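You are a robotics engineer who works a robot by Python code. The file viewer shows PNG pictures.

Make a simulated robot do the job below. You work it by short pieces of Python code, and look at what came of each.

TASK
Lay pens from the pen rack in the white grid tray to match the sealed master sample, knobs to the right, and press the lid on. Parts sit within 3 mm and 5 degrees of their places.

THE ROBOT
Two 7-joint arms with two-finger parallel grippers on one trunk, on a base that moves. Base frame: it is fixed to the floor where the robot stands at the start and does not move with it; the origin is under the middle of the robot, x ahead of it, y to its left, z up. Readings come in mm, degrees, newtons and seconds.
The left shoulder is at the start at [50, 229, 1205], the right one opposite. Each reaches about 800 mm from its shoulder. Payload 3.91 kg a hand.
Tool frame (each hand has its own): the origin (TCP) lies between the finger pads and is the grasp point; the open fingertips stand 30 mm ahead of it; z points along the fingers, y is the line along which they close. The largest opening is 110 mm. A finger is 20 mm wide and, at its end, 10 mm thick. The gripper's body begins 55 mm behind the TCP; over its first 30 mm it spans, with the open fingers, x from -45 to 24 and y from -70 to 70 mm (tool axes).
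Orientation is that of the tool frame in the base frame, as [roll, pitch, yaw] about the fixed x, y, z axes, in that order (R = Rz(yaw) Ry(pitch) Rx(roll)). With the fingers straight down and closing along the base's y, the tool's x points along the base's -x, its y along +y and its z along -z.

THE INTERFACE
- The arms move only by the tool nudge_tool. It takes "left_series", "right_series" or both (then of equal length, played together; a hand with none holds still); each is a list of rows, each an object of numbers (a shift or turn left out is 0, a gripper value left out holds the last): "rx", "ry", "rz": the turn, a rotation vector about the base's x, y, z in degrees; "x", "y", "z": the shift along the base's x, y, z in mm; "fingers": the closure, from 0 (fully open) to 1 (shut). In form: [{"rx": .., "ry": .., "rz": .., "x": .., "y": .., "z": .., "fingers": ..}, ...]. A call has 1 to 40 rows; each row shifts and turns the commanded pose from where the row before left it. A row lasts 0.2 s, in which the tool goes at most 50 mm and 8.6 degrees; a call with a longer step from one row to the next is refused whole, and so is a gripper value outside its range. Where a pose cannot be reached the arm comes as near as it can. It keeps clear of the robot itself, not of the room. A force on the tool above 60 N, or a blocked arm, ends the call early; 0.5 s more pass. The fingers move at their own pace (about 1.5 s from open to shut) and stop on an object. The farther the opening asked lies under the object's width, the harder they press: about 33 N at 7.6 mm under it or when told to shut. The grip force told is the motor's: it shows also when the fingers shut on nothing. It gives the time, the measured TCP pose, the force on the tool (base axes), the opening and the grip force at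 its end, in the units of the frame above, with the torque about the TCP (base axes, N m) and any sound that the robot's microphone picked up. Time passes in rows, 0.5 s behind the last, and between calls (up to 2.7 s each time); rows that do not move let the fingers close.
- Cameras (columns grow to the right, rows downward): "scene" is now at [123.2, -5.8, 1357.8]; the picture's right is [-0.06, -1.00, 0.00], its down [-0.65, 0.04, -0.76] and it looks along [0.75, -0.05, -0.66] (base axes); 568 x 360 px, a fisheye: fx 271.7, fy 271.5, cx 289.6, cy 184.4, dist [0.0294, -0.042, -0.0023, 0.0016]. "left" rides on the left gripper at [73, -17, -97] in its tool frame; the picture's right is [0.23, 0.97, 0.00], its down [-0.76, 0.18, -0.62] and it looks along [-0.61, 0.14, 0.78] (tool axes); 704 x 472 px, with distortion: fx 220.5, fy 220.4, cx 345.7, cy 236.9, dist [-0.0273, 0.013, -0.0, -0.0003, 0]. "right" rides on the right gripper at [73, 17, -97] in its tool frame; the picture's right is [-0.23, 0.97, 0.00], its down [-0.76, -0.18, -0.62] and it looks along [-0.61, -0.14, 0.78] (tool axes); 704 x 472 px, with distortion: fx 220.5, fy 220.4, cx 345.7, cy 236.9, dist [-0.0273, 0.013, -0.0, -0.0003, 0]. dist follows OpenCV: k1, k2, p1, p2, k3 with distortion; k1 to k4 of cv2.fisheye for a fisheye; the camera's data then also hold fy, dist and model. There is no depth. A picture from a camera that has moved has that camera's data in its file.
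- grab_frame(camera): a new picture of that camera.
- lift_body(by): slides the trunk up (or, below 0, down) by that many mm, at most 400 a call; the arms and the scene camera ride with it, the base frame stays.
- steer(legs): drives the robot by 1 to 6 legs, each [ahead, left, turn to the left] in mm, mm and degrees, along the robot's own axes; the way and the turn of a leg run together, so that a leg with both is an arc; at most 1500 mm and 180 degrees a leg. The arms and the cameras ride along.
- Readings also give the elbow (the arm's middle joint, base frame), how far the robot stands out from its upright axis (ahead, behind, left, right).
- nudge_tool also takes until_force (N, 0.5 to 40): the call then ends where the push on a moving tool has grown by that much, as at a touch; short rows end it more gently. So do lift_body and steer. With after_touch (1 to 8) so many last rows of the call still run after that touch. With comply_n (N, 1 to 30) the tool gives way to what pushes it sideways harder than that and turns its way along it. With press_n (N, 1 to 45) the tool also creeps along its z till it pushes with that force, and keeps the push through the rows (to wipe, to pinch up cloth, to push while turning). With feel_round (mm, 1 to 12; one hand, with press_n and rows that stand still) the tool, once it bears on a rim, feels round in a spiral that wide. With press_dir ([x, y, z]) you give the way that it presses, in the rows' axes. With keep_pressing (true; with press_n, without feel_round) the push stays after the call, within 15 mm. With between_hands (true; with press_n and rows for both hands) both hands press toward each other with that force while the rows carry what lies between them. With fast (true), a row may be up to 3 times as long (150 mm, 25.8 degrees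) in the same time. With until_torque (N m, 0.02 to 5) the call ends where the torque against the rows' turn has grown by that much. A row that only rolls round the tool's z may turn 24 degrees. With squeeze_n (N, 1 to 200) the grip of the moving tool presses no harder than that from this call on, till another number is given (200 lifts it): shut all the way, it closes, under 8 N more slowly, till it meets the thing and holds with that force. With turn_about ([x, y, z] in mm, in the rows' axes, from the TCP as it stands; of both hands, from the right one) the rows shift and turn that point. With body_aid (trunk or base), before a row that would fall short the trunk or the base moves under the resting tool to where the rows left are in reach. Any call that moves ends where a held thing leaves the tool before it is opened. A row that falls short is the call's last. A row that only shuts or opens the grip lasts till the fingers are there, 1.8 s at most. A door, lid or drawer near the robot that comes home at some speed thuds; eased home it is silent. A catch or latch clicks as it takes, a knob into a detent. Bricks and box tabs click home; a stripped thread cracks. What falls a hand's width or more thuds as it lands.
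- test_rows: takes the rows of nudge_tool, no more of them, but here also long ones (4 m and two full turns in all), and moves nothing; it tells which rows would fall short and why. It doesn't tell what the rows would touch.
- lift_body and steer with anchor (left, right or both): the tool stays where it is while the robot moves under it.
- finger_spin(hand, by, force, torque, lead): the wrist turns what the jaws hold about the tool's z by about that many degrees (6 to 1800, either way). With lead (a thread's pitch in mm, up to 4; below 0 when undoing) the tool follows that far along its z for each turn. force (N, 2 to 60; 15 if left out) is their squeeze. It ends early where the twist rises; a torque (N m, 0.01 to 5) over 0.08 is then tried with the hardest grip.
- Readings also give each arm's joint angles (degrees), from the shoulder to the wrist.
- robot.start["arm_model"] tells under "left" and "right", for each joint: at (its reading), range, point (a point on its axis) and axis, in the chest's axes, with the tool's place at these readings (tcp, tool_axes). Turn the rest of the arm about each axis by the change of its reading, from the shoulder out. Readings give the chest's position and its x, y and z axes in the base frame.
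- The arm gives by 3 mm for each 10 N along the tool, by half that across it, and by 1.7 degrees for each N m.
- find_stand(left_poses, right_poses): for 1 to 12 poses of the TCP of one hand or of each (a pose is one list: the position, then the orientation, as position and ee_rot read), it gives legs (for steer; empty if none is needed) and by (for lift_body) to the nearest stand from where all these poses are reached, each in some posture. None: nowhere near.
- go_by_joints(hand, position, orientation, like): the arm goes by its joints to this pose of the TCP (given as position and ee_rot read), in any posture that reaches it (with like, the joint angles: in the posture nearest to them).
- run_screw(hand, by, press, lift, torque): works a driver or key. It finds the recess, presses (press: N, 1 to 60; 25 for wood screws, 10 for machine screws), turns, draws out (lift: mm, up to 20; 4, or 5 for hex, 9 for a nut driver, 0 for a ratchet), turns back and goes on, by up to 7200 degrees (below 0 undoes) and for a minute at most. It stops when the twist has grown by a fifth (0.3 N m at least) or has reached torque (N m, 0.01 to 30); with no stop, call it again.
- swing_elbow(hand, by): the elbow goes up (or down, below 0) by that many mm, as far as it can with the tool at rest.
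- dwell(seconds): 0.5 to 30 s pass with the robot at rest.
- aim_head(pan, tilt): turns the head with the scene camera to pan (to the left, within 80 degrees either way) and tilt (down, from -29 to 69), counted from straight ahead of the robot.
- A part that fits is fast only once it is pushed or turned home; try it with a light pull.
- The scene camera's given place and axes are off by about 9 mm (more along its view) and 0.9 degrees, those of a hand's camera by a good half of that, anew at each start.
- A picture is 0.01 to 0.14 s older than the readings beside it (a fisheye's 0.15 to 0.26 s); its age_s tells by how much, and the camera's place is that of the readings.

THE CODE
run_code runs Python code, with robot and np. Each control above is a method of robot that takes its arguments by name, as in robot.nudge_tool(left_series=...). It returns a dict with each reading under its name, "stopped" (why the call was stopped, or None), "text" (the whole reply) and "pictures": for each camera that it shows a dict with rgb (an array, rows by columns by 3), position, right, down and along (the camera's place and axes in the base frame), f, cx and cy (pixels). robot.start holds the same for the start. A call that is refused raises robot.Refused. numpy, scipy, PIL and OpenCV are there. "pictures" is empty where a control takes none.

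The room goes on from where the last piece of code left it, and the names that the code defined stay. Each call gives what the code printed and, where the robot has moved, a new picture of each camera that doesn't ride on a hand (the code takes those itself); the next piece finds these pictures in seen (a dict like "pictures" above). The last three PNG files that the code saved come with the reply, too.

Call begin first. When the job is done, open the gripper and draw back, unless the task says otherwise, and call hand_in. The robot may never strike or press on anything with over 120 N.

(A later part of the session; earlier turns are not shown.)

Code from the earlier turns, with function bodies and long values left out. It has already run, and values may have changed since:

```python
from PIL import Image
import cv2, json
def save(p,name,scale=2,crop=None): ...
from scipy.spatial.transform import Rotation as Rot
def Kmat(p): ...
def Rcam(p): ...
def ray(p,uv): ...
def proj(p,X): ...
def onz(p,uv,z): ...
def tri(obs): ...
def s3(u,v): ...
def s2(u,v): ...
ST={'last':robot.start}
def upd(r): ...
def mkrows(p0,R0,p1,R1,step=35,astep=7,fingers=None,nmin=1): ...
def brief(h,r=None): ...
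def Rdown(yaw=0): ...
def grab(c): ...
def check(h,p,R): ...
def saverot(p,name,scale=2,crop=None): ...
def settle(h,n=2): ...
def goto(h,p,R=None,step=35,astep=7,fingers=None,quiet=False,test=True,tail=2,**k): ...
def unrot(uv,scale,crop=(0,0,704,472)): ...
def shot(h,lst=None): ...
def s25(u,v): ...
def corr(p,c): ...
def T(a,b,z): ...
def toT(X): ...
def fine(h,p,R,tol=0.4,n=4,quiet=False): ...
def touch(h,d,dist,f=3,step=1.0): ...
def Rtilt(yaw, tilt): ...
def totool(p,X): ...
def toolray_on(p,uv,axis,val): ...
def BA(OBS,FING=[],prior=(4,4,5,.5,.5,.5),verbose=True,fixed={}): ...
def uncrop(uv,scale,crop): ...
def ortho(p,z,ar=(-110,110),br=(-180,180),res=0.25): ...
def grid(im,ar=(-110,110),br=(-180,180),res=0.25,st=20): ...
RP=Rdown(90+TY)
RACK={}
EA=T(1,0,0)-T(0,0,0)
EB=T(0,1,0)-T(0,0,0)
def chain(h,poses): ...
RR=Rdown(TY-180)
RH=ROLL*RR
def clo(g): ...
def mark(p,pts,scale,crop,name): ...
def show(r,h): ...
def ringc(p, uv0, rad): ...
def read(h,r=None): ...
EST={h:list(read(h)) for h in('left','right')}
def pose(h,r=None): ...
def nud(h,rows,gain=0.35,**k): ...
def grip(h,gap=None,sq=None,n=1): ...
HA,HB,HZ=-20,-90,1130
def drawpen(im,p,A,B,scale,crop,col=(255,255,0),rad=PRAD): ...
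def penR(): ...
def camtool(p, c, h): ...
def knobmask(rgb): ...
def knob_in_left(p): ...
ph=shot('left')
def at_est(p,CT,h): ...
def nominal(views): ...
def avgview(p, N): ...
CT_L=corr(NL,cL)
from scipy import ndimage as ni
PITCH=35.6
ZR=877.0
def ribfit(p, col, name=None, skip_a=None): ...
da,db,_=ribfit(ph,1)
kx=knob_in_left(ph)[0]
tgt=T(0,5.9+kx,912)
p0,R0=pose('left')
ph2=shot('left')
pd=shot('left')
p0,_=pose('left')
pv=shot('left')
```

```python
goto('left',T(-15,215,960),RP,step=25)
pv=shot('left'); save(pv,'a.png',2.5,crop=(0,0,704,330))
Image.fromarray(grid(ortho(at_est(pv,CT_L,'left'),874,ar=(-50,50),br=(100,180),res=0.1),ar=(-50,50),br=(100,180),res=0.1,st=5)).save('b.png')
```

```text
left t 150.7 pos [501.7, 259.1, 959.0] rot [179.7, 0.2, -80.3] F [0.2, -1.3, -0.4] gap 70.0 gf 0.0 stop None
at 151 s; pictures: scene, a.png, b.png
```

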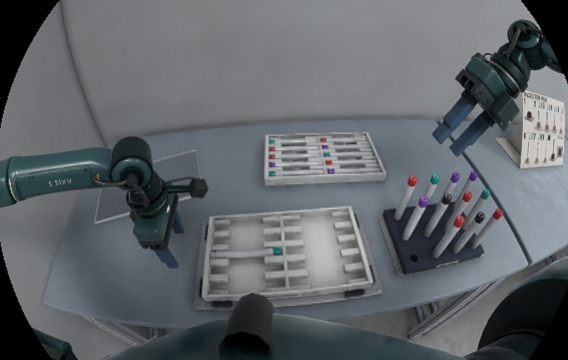

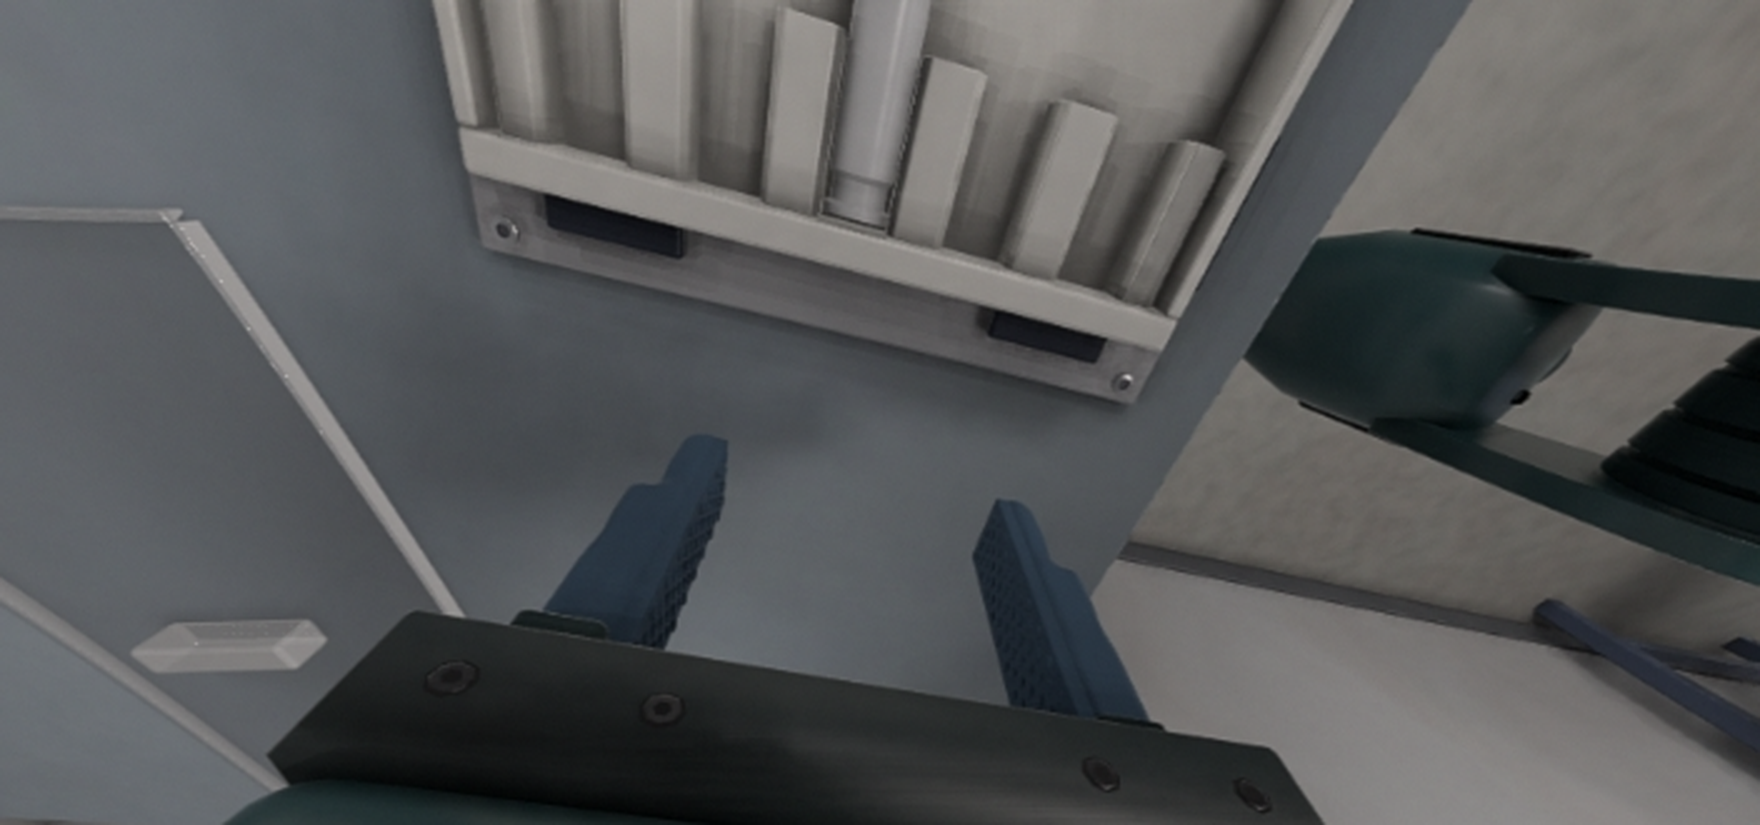

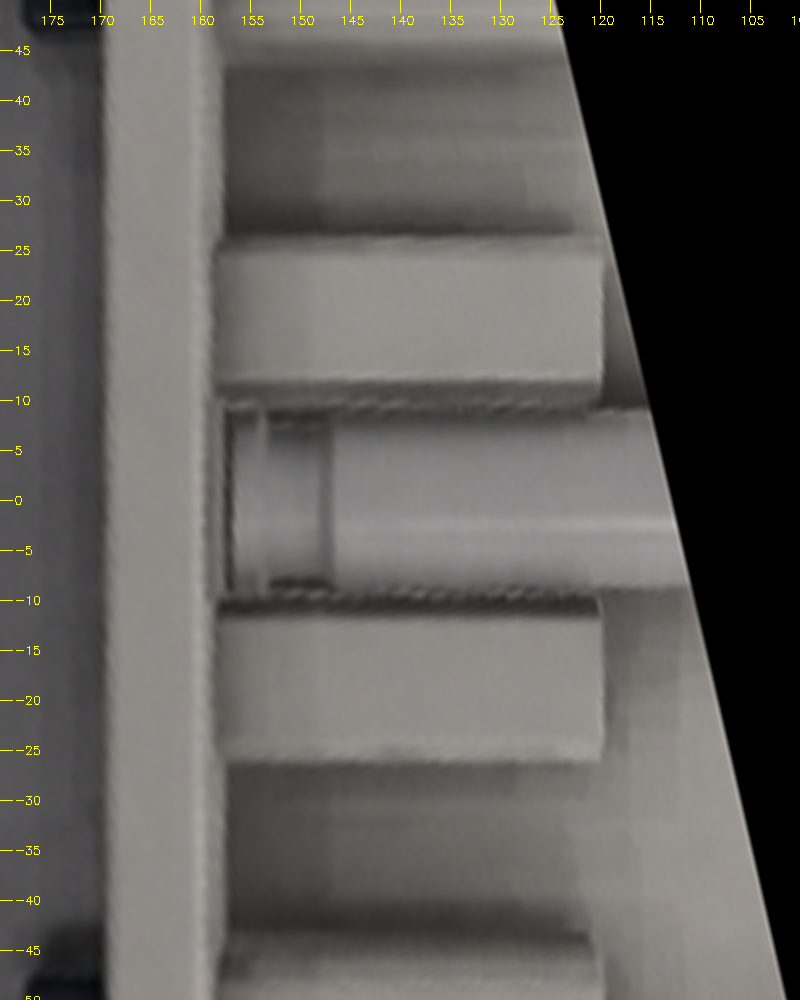

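```python
def must(r,what):
    if r['stopped']: raise RuntimeError(what+': '+r['stopped'])
def colname(c):
    r,g,b=c
    if r>1.6*g and r>1.6*b: return 'red'
    if g>1.6*r and b>1.4*r: return 'teal'
    if b>1.4*g and r>1.1*g: return 'purple'
    return '?'
LOG={}
def pick(nm):
    a,b=RACK[nm]
    must(goto('left',T(HA,60,1215),RP,fingers=clo(40),quiet=True),'left up')
    must(goto('right',T(a,b,1110),RR,fingers=clo(40),step=30,astep=6,quiet=True),'over')
    must(goto('right',T(a,b,1048),RR,step=20,quiet=True),'hover')
    must(goto('right',T(a,b,1045),RR,quiet=True),'hover')
    LOG['hov']=shot('right')
    must(goto('right',T(a,b,998),RR,step=10,until_force=4,quiet=True),'down')
    r=grip('right',sq=15,n=3)
    assert 16<r['right_finger_gap']<20.5, 'no pen'
    must(goto('right',T(a,b,1040),RR,step=5,until_force=8,quiet=True),'draw')
    must(goto('right',T(a,b,1175),RR,step=25,quiet=True),'up')
    LOG['held']=shot('right'); assert 16<LOG['held']['gap']<20.5
def handover():
    must(goto('left',T(HA,120,1215),RP,quiet=True),'left aside')
    must(goto('right',T(HA,HB,HZ),RH,step=25,astep=6,quiet=True),'turn')
    must(goto('left',T(HA,-22,1195),RP,step=25,quiet=True),'left over')
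    must(goto('right',T(HA,HB,HZ),RH,quiet=True),'trim')
    must(goto('left',T(HA,-22,HZ+24),RP,step=10,until_force=4,quiet=True),'left down')
    LOG['ho_l']=shot('left'); LOG['ho_r']=shot('right')
    r=grip('left',sq=22,n=3)
    assert 16<r['left_finger_gap']<19.5,'left missed'
    grip('right',gap=40,n=1)
    must(goto('right',T(HA,HB-70,HZ),RH,step=15,quiet=True),'right back')
    LOG['inl']=shot('left'); LOG['inr']=shot('right')
    k=knob_in_left(LOG['inl']); print('knob',k,colname(k[3]))
    must(goto('right',T(HA,-260,1175),Rot.from_rotvec(EA*30,degrees=True)*RR,step=30,quiet=True),'right away')
    return k
def hover(col,row,k,want):
    assert colname(k[3])==want and 70<k[0]<78 and abs(k[1])<1.5,k
    sa=(row-2)*PITCH; sa-=0.25*np.sign(sa)*(abs(row-2)==2)
    sb=(5.3 if col>0 else -153.7)+k[0]
    must(goto('left',T(sa,sb,960),RP,step=30,quiet=True),'to tray')
    must(goto('left',T(sa,sb,921),RP,step=8,quiet=True),'hover')
    for z in(917,914,914):
        p=shot('left'); da,db,per=ribfit(p,col,'fit.png'); print('fit',round(da,1),round(db,1),per)
        assert abs(da)<4 and abs(db)<4.5
        EST['left'][0]=EST['left'][0]-da*EA-db*EB
        e=toT(pose('left')[0])-[sa,sb,0]
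        if z==914 and abs(e[0])<0.45 and abs(e[1])<0.6: break
        p0,R0=pose('left'); nud('left',mkrows(p0,R0,T(sa,sb,z),RP,step=3)+[dict(x=0.)]*2,gain=0)
    LOG['hovl']=p; print('left off by',e[:2],'z',e[2])
def panel(items,name):
    ims=[mark(p,[],s,c,None) for p,s,c in items]; H=max(i.shape[0] for i in ims)
    Image.fromarray(np.hstack([np.pad(i,((0,H-i.shape[0]),(0,4),(0,0))) for i in ims])).save(name)
def report(): panel([(LOG['hov'],3,(270,100,430,290)),(LOG['held'],3,(270,100,430,290)),(LOG['inr'],3,(260,90,420,280)),(LOG['hovl'],2.2,(250,20,450,280))],'rep.png')
pick('M1'); k=handover(); hover(1,1,k,'purple'); report()
```

```text
right t 162.4 pos [599.1, -215.9, 998.4] rot [-179.9, 0.1, 9.7] F [0.2, 0.0, -0.3] gap 18.1 gf 12.7 stop None
left t 179.4 pos [536.9, 28.1, 1154.1] rot [179.8, -0.1, -80.3] F [-0.2, -0.9, 0.0] gap 17.5 gf 19.0 stop None
right t 180.4 pos [547.7, -39.0, 1129.7] rot [-89.8, 0.0, 10.0] F [-0.4, -0.3, 0.1] gap 40.1 gf 0.0 stop None
knob (np.float64(74.10000000000034), np.float64(0.1499999999999435), np.float64(17.49999999999994), array([105.,  55., 143.])) purple
fit -1.6 1.6 [(-61, -0.6), ('b', 1.8), (-10, -2.0), ('b', 1.8), (25, -1.0), ('b', 1.6), (61, -1.6), ('b', 1.4)]
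fit 0.7 0.2 [(-61, 1.0), ('b', -0.0), (-10, -0.0), ('b', 0.2), (25, 1.2), ('b', 0.4), (61, 0.8), ('b', 0.4)]
fit -0.4 -1.1 [(-61, 0.4), ('b', -1.4), (-10, -0.8), ('b', -1.2), (25, 0.2), ('b', -1.0), (61, -0.4), ('b', -0.8)]
left off by [0.4 1.1] z 914.0
at 193 s; pictures: scene, fit.png, rep.png
```

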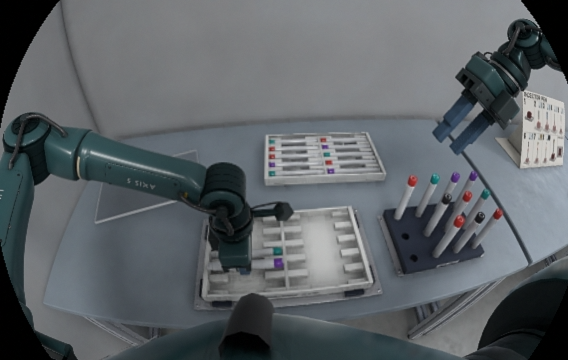

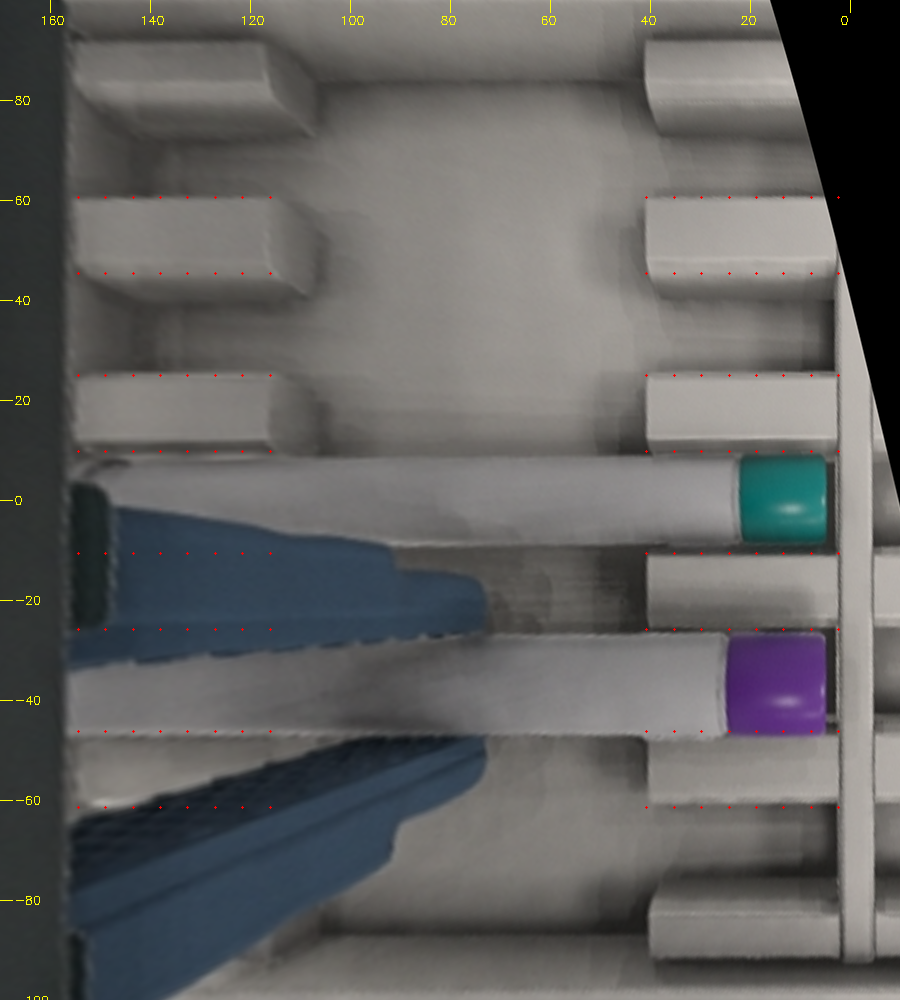

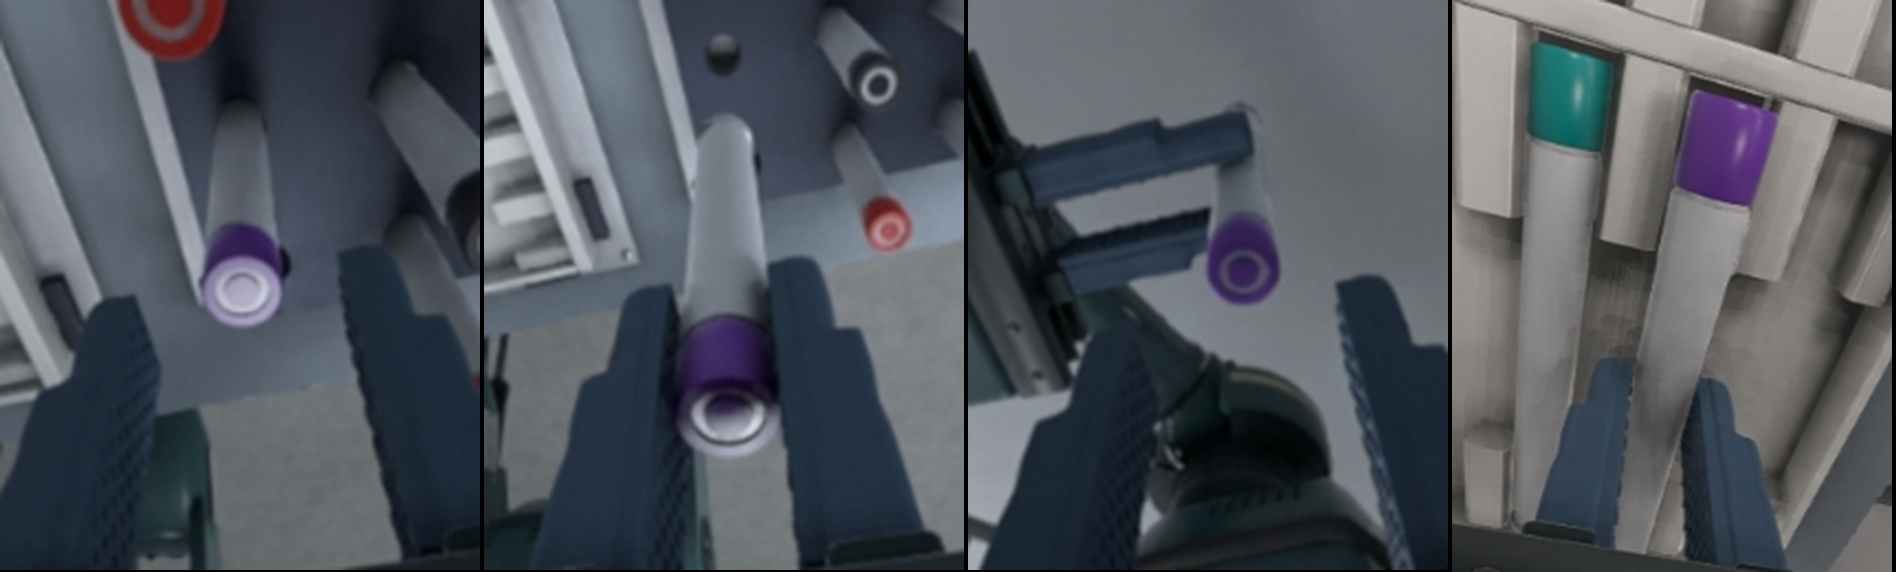

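```python
def slot(col,row,k):
    sa=(row-2)*PITCH; sa-=0.25*np.sign(sa)*(abs(row-2)==2)
    return sa,(5.3 if col>0 else -153.7)+k[0]
def align(col,row,k,z=913,n=5):
    sa,sb=slot(col,row,k)
    for i in range(n):
        p=shot('left'); da,db,per=ribfit(p,col,'fit.png'); print('fit',round(da,1),round(db,1),per)
        assert abs(da)<4 and abs(db)<4.5
        EST['left'][0]=EST['left'][0]-da*EA-db*EB
        e=toT(pose('left')[0])-[sa,sb,z]
        if abs(e[2])<2 and abs(e[0])<0.55 and abs(e[1])<0.7: break
        if i==n-1: break
        p0,R0=pose('left'); nud('left',mkrows(p0,R0,T(sa,sb,z),RP,step=3)+[dict(x=0.)]*2,gain=0)
    LOG['hovl']=p; print('left off by',e); return e
def hover(col,row,k,want):
    assert colname(k[3])==want and 70<k[0]<78 and abs(k[1])<1.5,k
    sa,sb=slot(col,row,k)
    must(goto('left',T(sa,sb,960),RP,step=30,quiet=True),'to tray')
    must(goto('left',T(sa,sb,921),RP,step=8,quiet=True),'hover')
    return align(col,row,k)
def lower(col,row):
    r=touch('left',[0,0,-1],21,f=2.5)
    p=shot('left'); LOG['down']=p; z=ST['last']['left_position'][2]
    print('down z',z,ST['last']['left_mean force'],knob_in_left(p)[:3],ribfit(p,col)[:2])
    return z
def release(col,row):
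    edge=abs(row-2)==2
    if edge:
        s=-np.sign(row-2)*0.8*EA
        r=nud('left',[dict(fingers=clo(21.0),x=float(s[0]),y=float(s[1]))]+[dict(x=0.)]*4,gain=0); brief('left')
    else: r=grip('left',gap=22.5,n=2)
    p0,_=pose('left')
    must(goto('left',p0+[0,0,30],RP,step=6,until_force=5,quiet=True),'rise')
    must(goto('left',T(0,col*79.5-10,1010),RP,step=20,fingers=clo(70),quiet=True),'look')
    p=shot('left'); LOG['after']=p
    panel([(LOG['down'],3,(250,20,450,280)),(p,3,(220,0,560,280))],'after.png')
e=align(1,1,k)
z=lower(1,1)
if z<899.5: release(1,1)
```

```text
fit -0.2 -0.1 [(-61, 0.4), ('b', -0.4), (-10, -0.8), ('b', -0.2), (25, 0.4), ('b', -0.0), (61, -0.2), ('b', 0.2)]
left off by [0.2 0.1 1. ]
left t 198.1 pos [504.0, 125.5, 895.6] rot [180.0, -0.1, -80.4] F [0.0, -0.3, 0.0] gap 17.5 gf 19.2 stop stopped in row 20 (left hand): the force on the tool changed by as much as was asked; the commanded pose now lies on the row's line, as far along as the tool got
down z 895.6 [-0.09, -0.19, 0.19] (np.float64(74.30000000000035), np.float64(0.6999999999999407), np.float64(16.59999999999994)) (np.float64(-1.7000000000000117), np.float64(1.2999999999999776))
left t 199.5 pos [504.0, 125.5, 895.5] rot [180.0, -0.1, -80.4] F [0.4, -0.2, 0.4] gap 22.5 gf 0.0 stop None
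at 203 s; pictures: scene, fit.png, after.png
```

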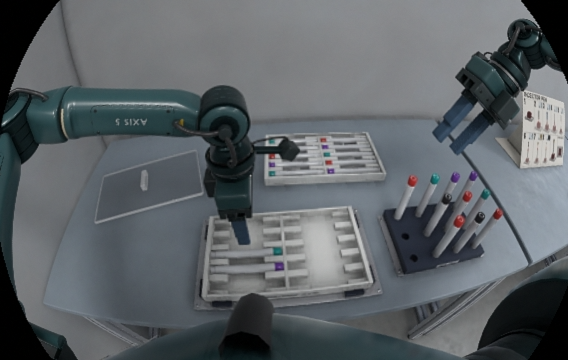

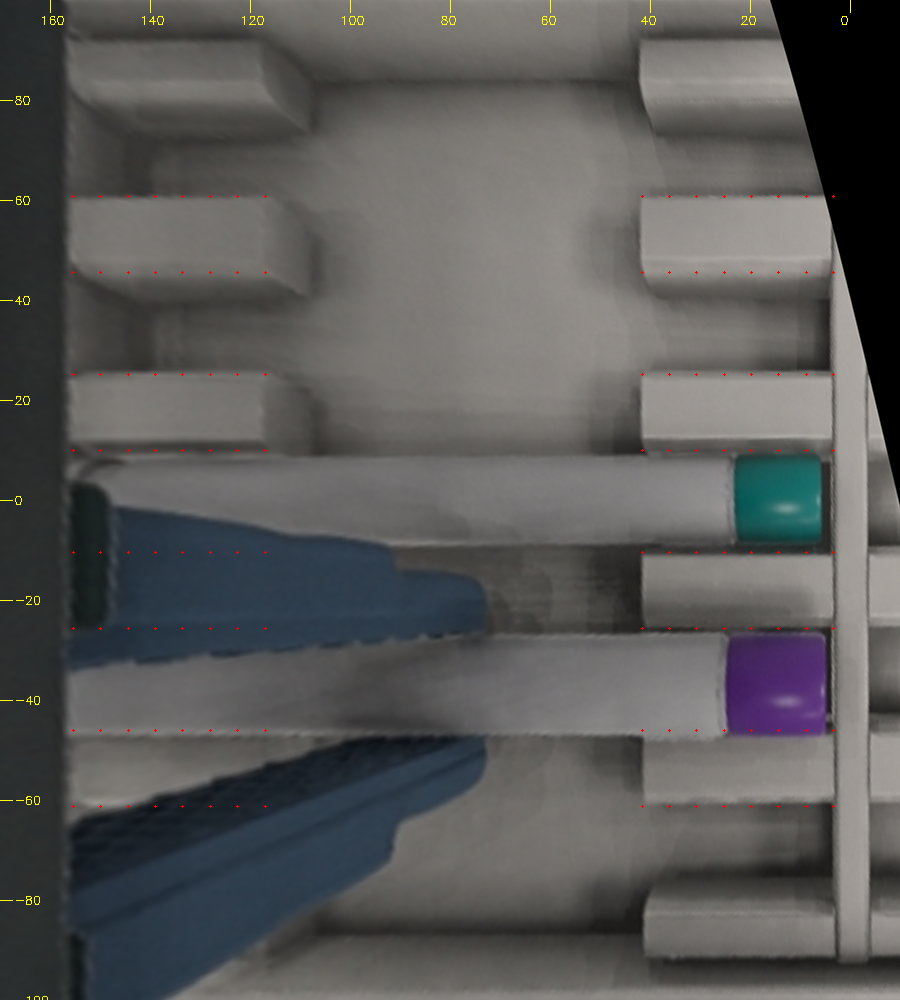

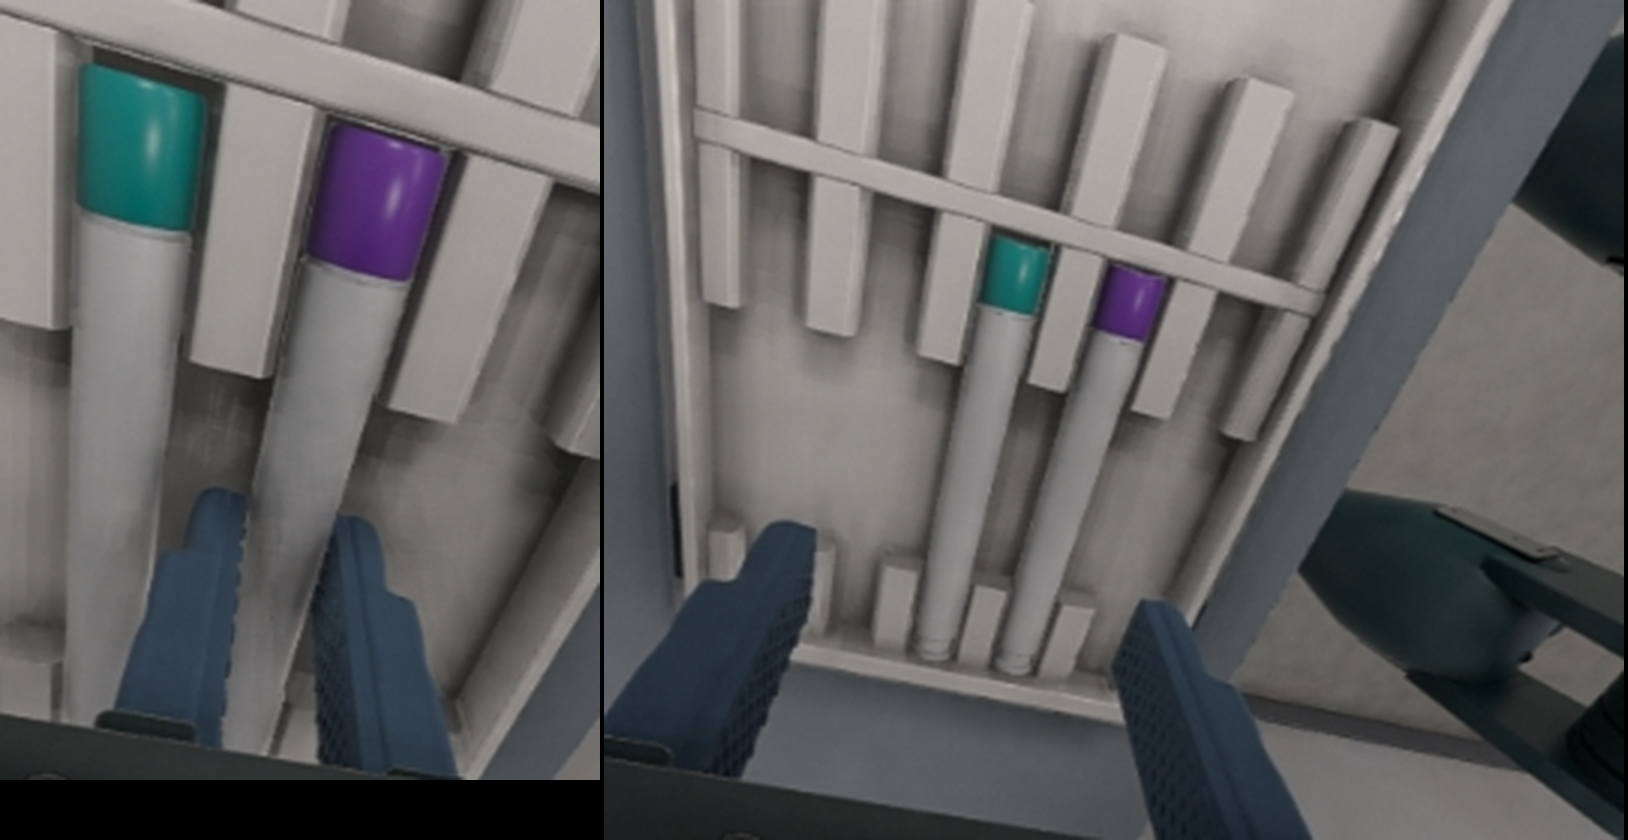

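```python
def slot(col,row,k):
    sa=(row-2)*PITCH; sa-=0.25*np.sign(sa)*(abs(row-2)==2)
    return sa,(5.5 if col>0 else -153.5)+k[0]
def cycle(nm,col,row,want):
    global k
    pick(nm); k=handover(); e=hover(col,row,k,want); report()
    assert abs(e[0])<0.9 and abs(e[1])<1.1
    z=lower(col,row)
    if z<899.3: release(col,row)
    else: print('HELD: stopped high'); panel([(LOG['down'],3,(200,0,500,280))],'after.png')
cycle('F2',1,3,'red')
```

```text
right t 213.8 pos [550.5, -282.4, 997.8] rot [179.9, 0.2, 9.7] F [0.1, -0.2, -0.7] gap 18.1 gf 12.9 stop None
left t 230.6 pos [538.3, 29.4, 1154.3] rot [-179.9, 0.3, -80.0] F [0.5, -0.7, 0.6] gap 17.7 gf 19.2 stop None
right t 231.6 pos [548.1, -39.1, 1129.7] rot [-90.1, 0.4, 10.1] F [0.2, -0.2, 0.8] gap 39.9 gf 0.1 stop None
knob (np.float64(75.00000000000036), np.float64(0.2999999999999421), np.float64(17.399999999999938), array([157.,  41.,  37.])) red
fit 1.0 1.5 [(-61, 1.2), ('b', 1.4), (-25, 1.2), ('b', 1.6), (10, 1.6), ('b', 1.6), (61, 0.8), ('b', 1.6)]
fit 0.5 -0.0 [(-61, 0.6), ('b', -0.0), (-25, 0.4), ('b', -0.0), (10, 0.6), ('b', -0.0), (61, -0.4), ('b', -0.0)]
left off by [-0.5  0.  -0. ]
left t 246.3 pos [574.9, 138.5, 898.1] rot [-179.9, 0.2, -80.1] F [0.4, 0.4, 0.4] gap 17.7 gf 18.9 stop stopped in row 19 (left hand): the force on the tool changed by as much as was asked; the commanded pose now lies on the row's line, as far along as the tool got
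down z 898.3 [-0.22, -0.41, 0.0] (np.float64(75.10000000000036), np.float64(0.5499999999999412), np.float64(16.499999999999943)) (np.float64(0.899999999999979), np.float64(0.5999999999999801))
left t 247.8 pos [573.7, 139.0, 898.4] rot [180.0, 0.2, -80.1] F [-1.1, 0.4, -0.5] gap 22.3 gf 0.0 stop None
at 252 s; pictures: scene, fit.png, rep.png, after.png
```

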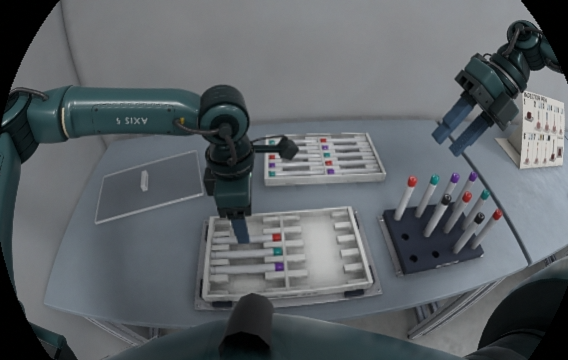

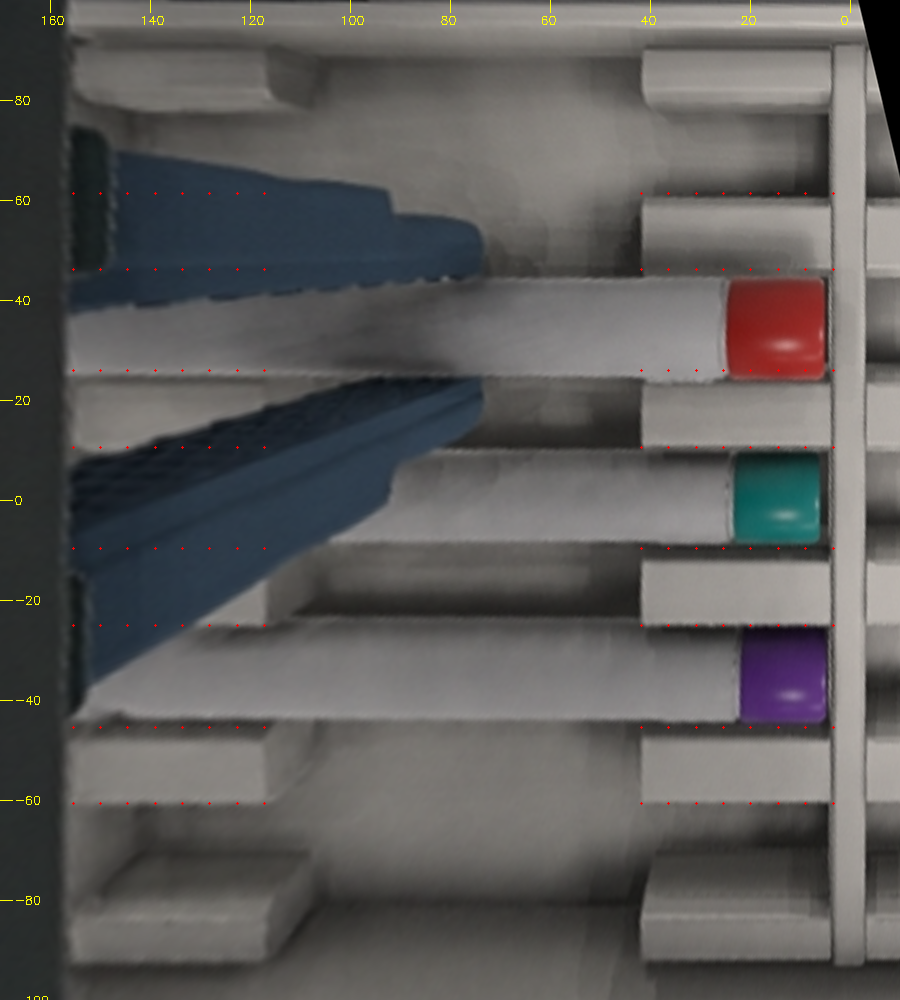

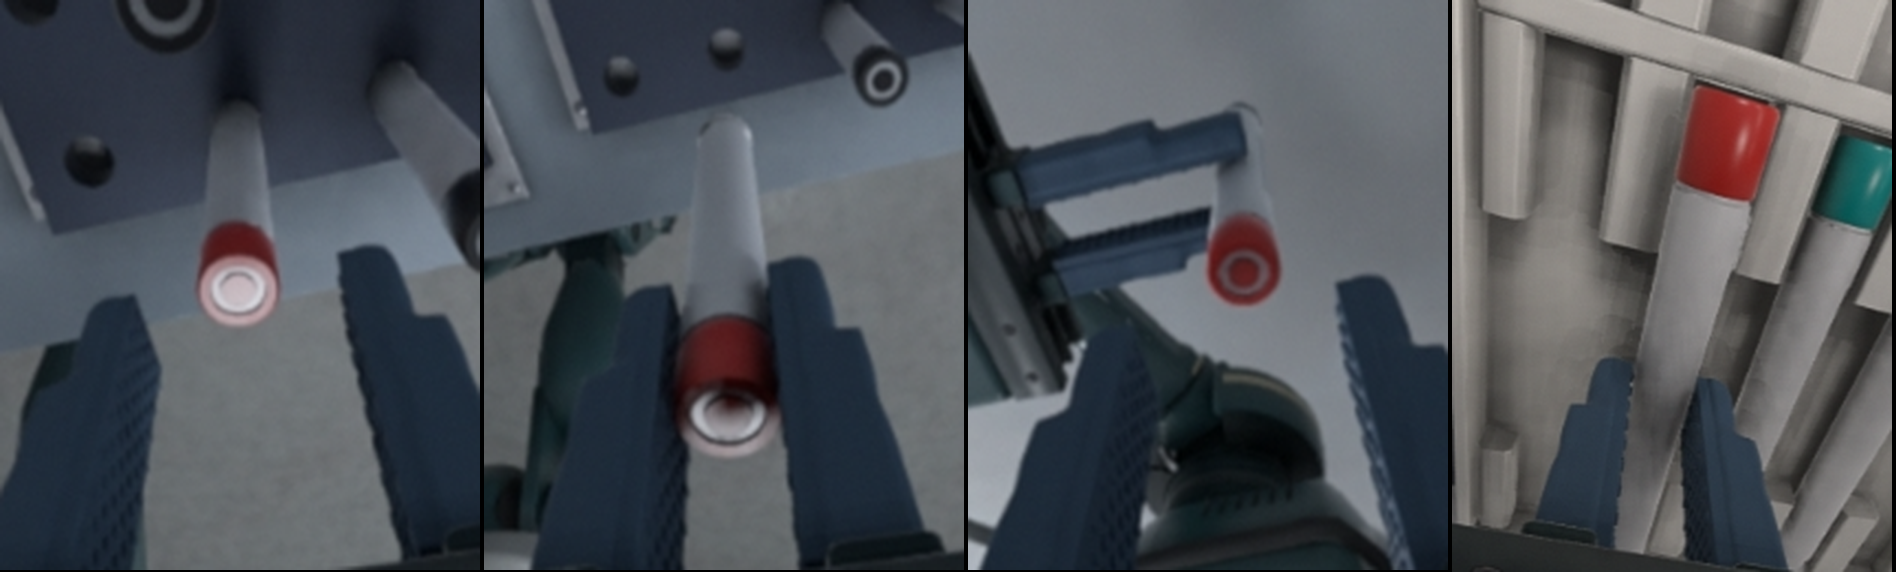

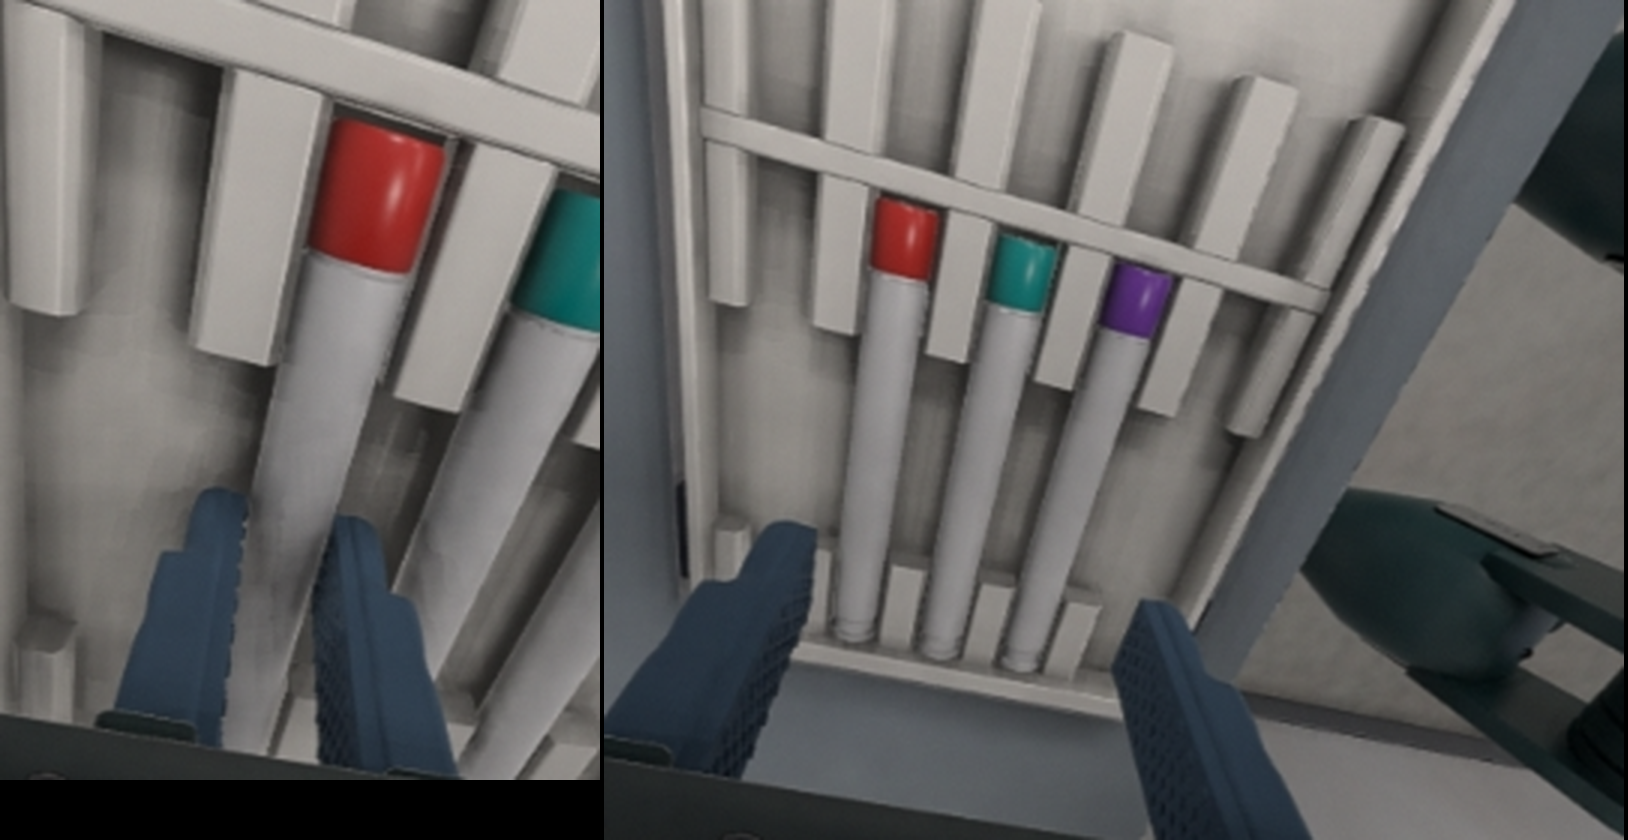

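```python
pick('B1'); k=handover(); e=hover(1,0,k,'red'); report()
save(LOG['hovl'],'a.png',4,crop=(220,0,520,290))
```

```text
right t 262.4 pos [660.6, -205.7, 997.9] rot [180.0, -0.2, 9.9] F [0.3, -0.7, 0.2] gap 18.3 gf 13.2 stop None
left t 279.2 pos [536.4, 27.2, 1153.4] rot [179.9, 0.0, -80.5] F [-2.5, 0.0, 0.5] gap 17.3 gf 18.5 stop None
right t 280.2 pos [549.5, -39.7, 1130.1] rot [-89.8, 0.2, 9.8] F [0.6, -0.2, -0.5] gap 40.2 gf 0.2 stop None
knob (np.float64(75.80000000000037), np.float64(0.7499999999999405), np.float64(17.69999999999994), array([165.,  44.,  40.])) red
fit -2.5 0.7 [(-46, -2.4), ('b', 0.6), (-10, -2.4), ('b', 0.6), (25, -2.4), ('b', 0.8), (61, -2.8), ('b', 0.8)]
fit -0.4 0.6 [(-46, -0.2), ('b', 0.4), (-10, -0.4), ('b', 0.6), (25, -0.2), ('b', 0.6), (61, -0.6), ('b', 0.8)]
left off by [ 0.4 -0.6 -0. ]
at 291 s; pictures: scene, fit.png, rep.png, a.png
```

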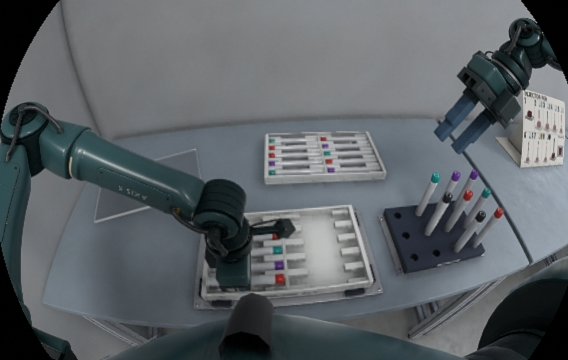

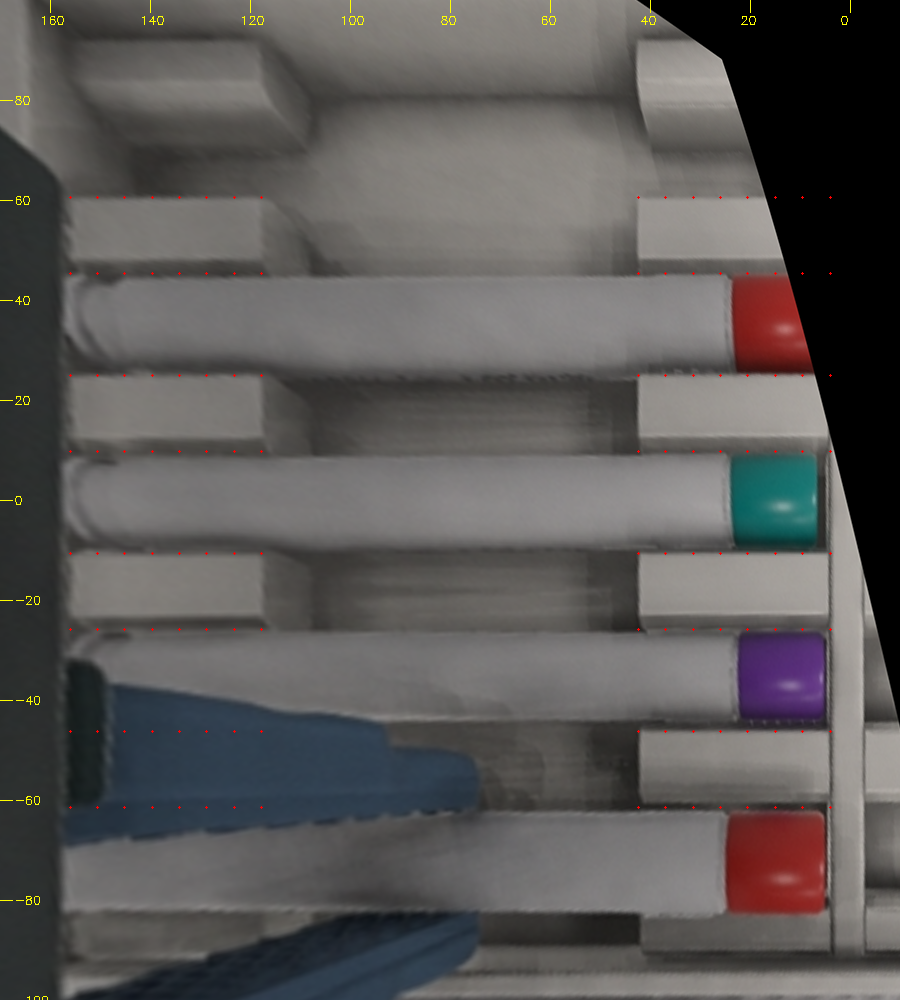

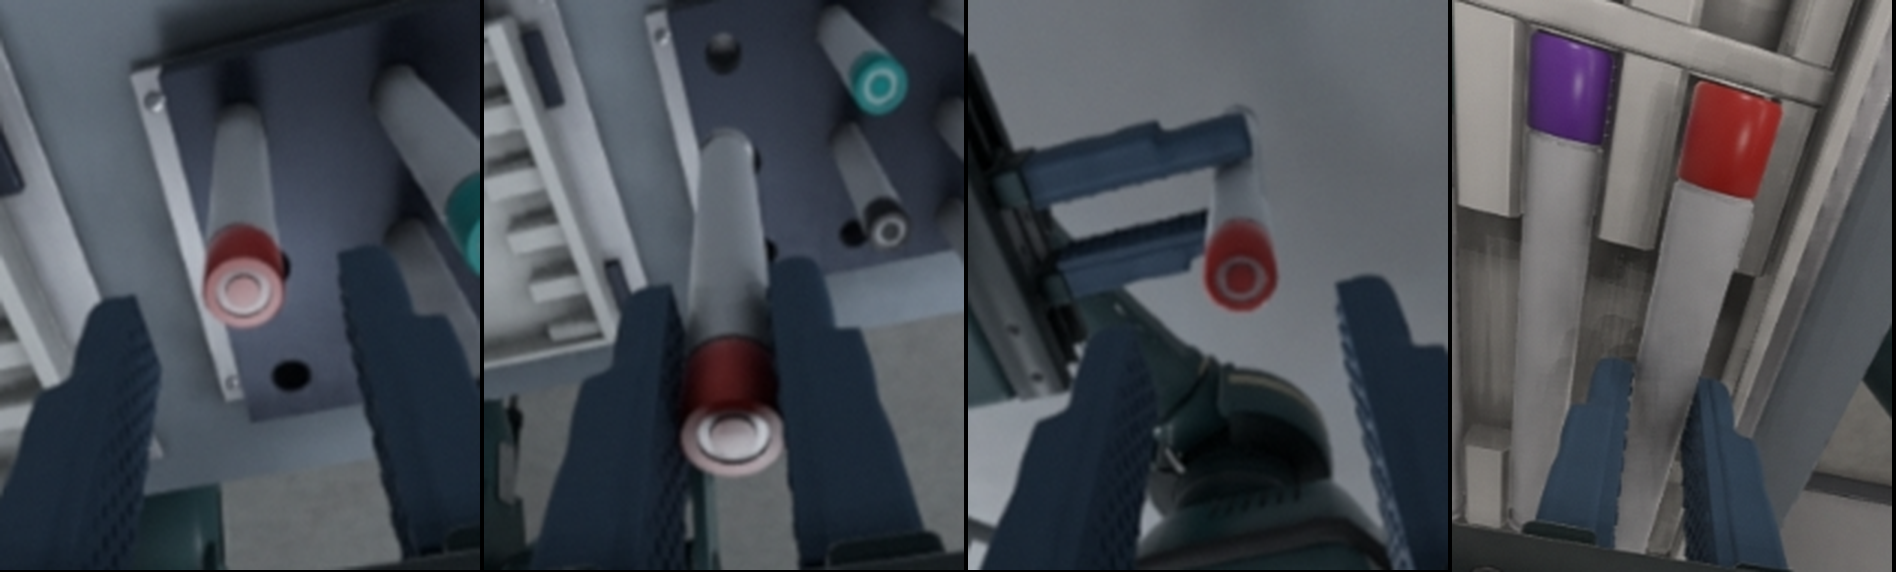

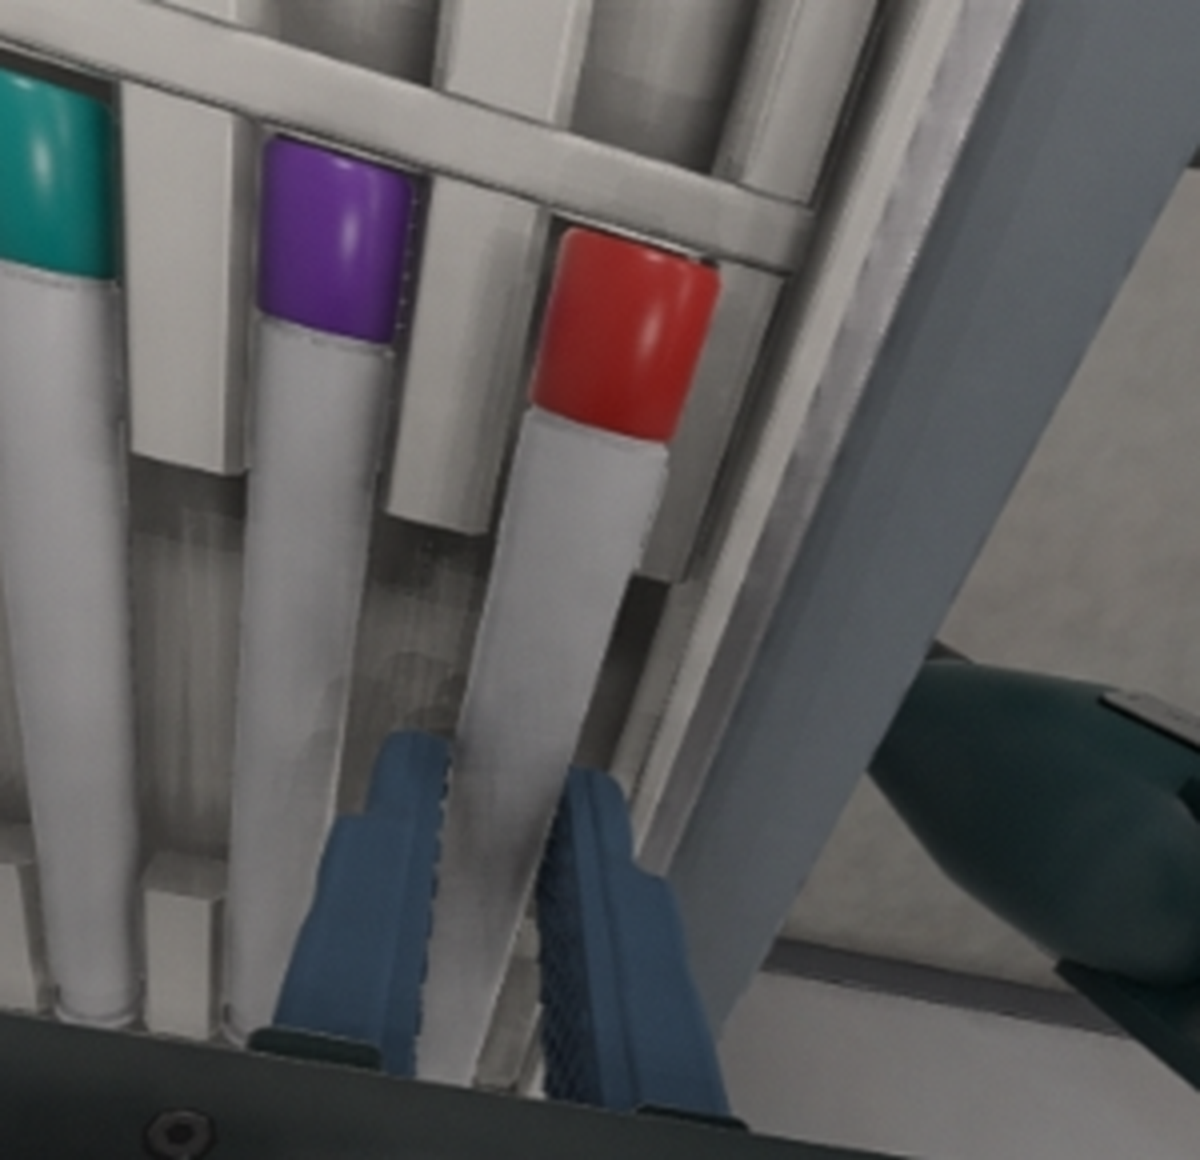

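```python
z=lower(1,0)
if z<899.3: release(1,0)
else: print('HELD: stopped high'); panel([(LOG['down'],3,(200,0,500,280))],'after.png')
```

```text
left t 295.4 pos [467.0, 121.6, 895.2] rot [179.9, -0.2, -80.3] F [0.1, 0.9, 0.3] gap 17.3 gf 18.6 stop stopped in row 21 (left hand): the force on the tool changed by as much as was asked; the commanded pose now lies on the row's line, as far along as the tool got
down z 895.2 [-0.31, 0.07, 0.34] (np.float64(75.90000000000038), np.float64(0.7749999999999404), np.float64(16.84999999999994)) (np.float64(-3.2000000000000064), np.float64(1.6999999999999762))
left t 297.1 pos [467.5, 121.4, 894.8] rot [179.9, -0.1, -80.3] F [0.2, -0.6, -0.6] gap 20.6 gf 0.0 stop None
at 302 s; pictures: scene, after.png
```

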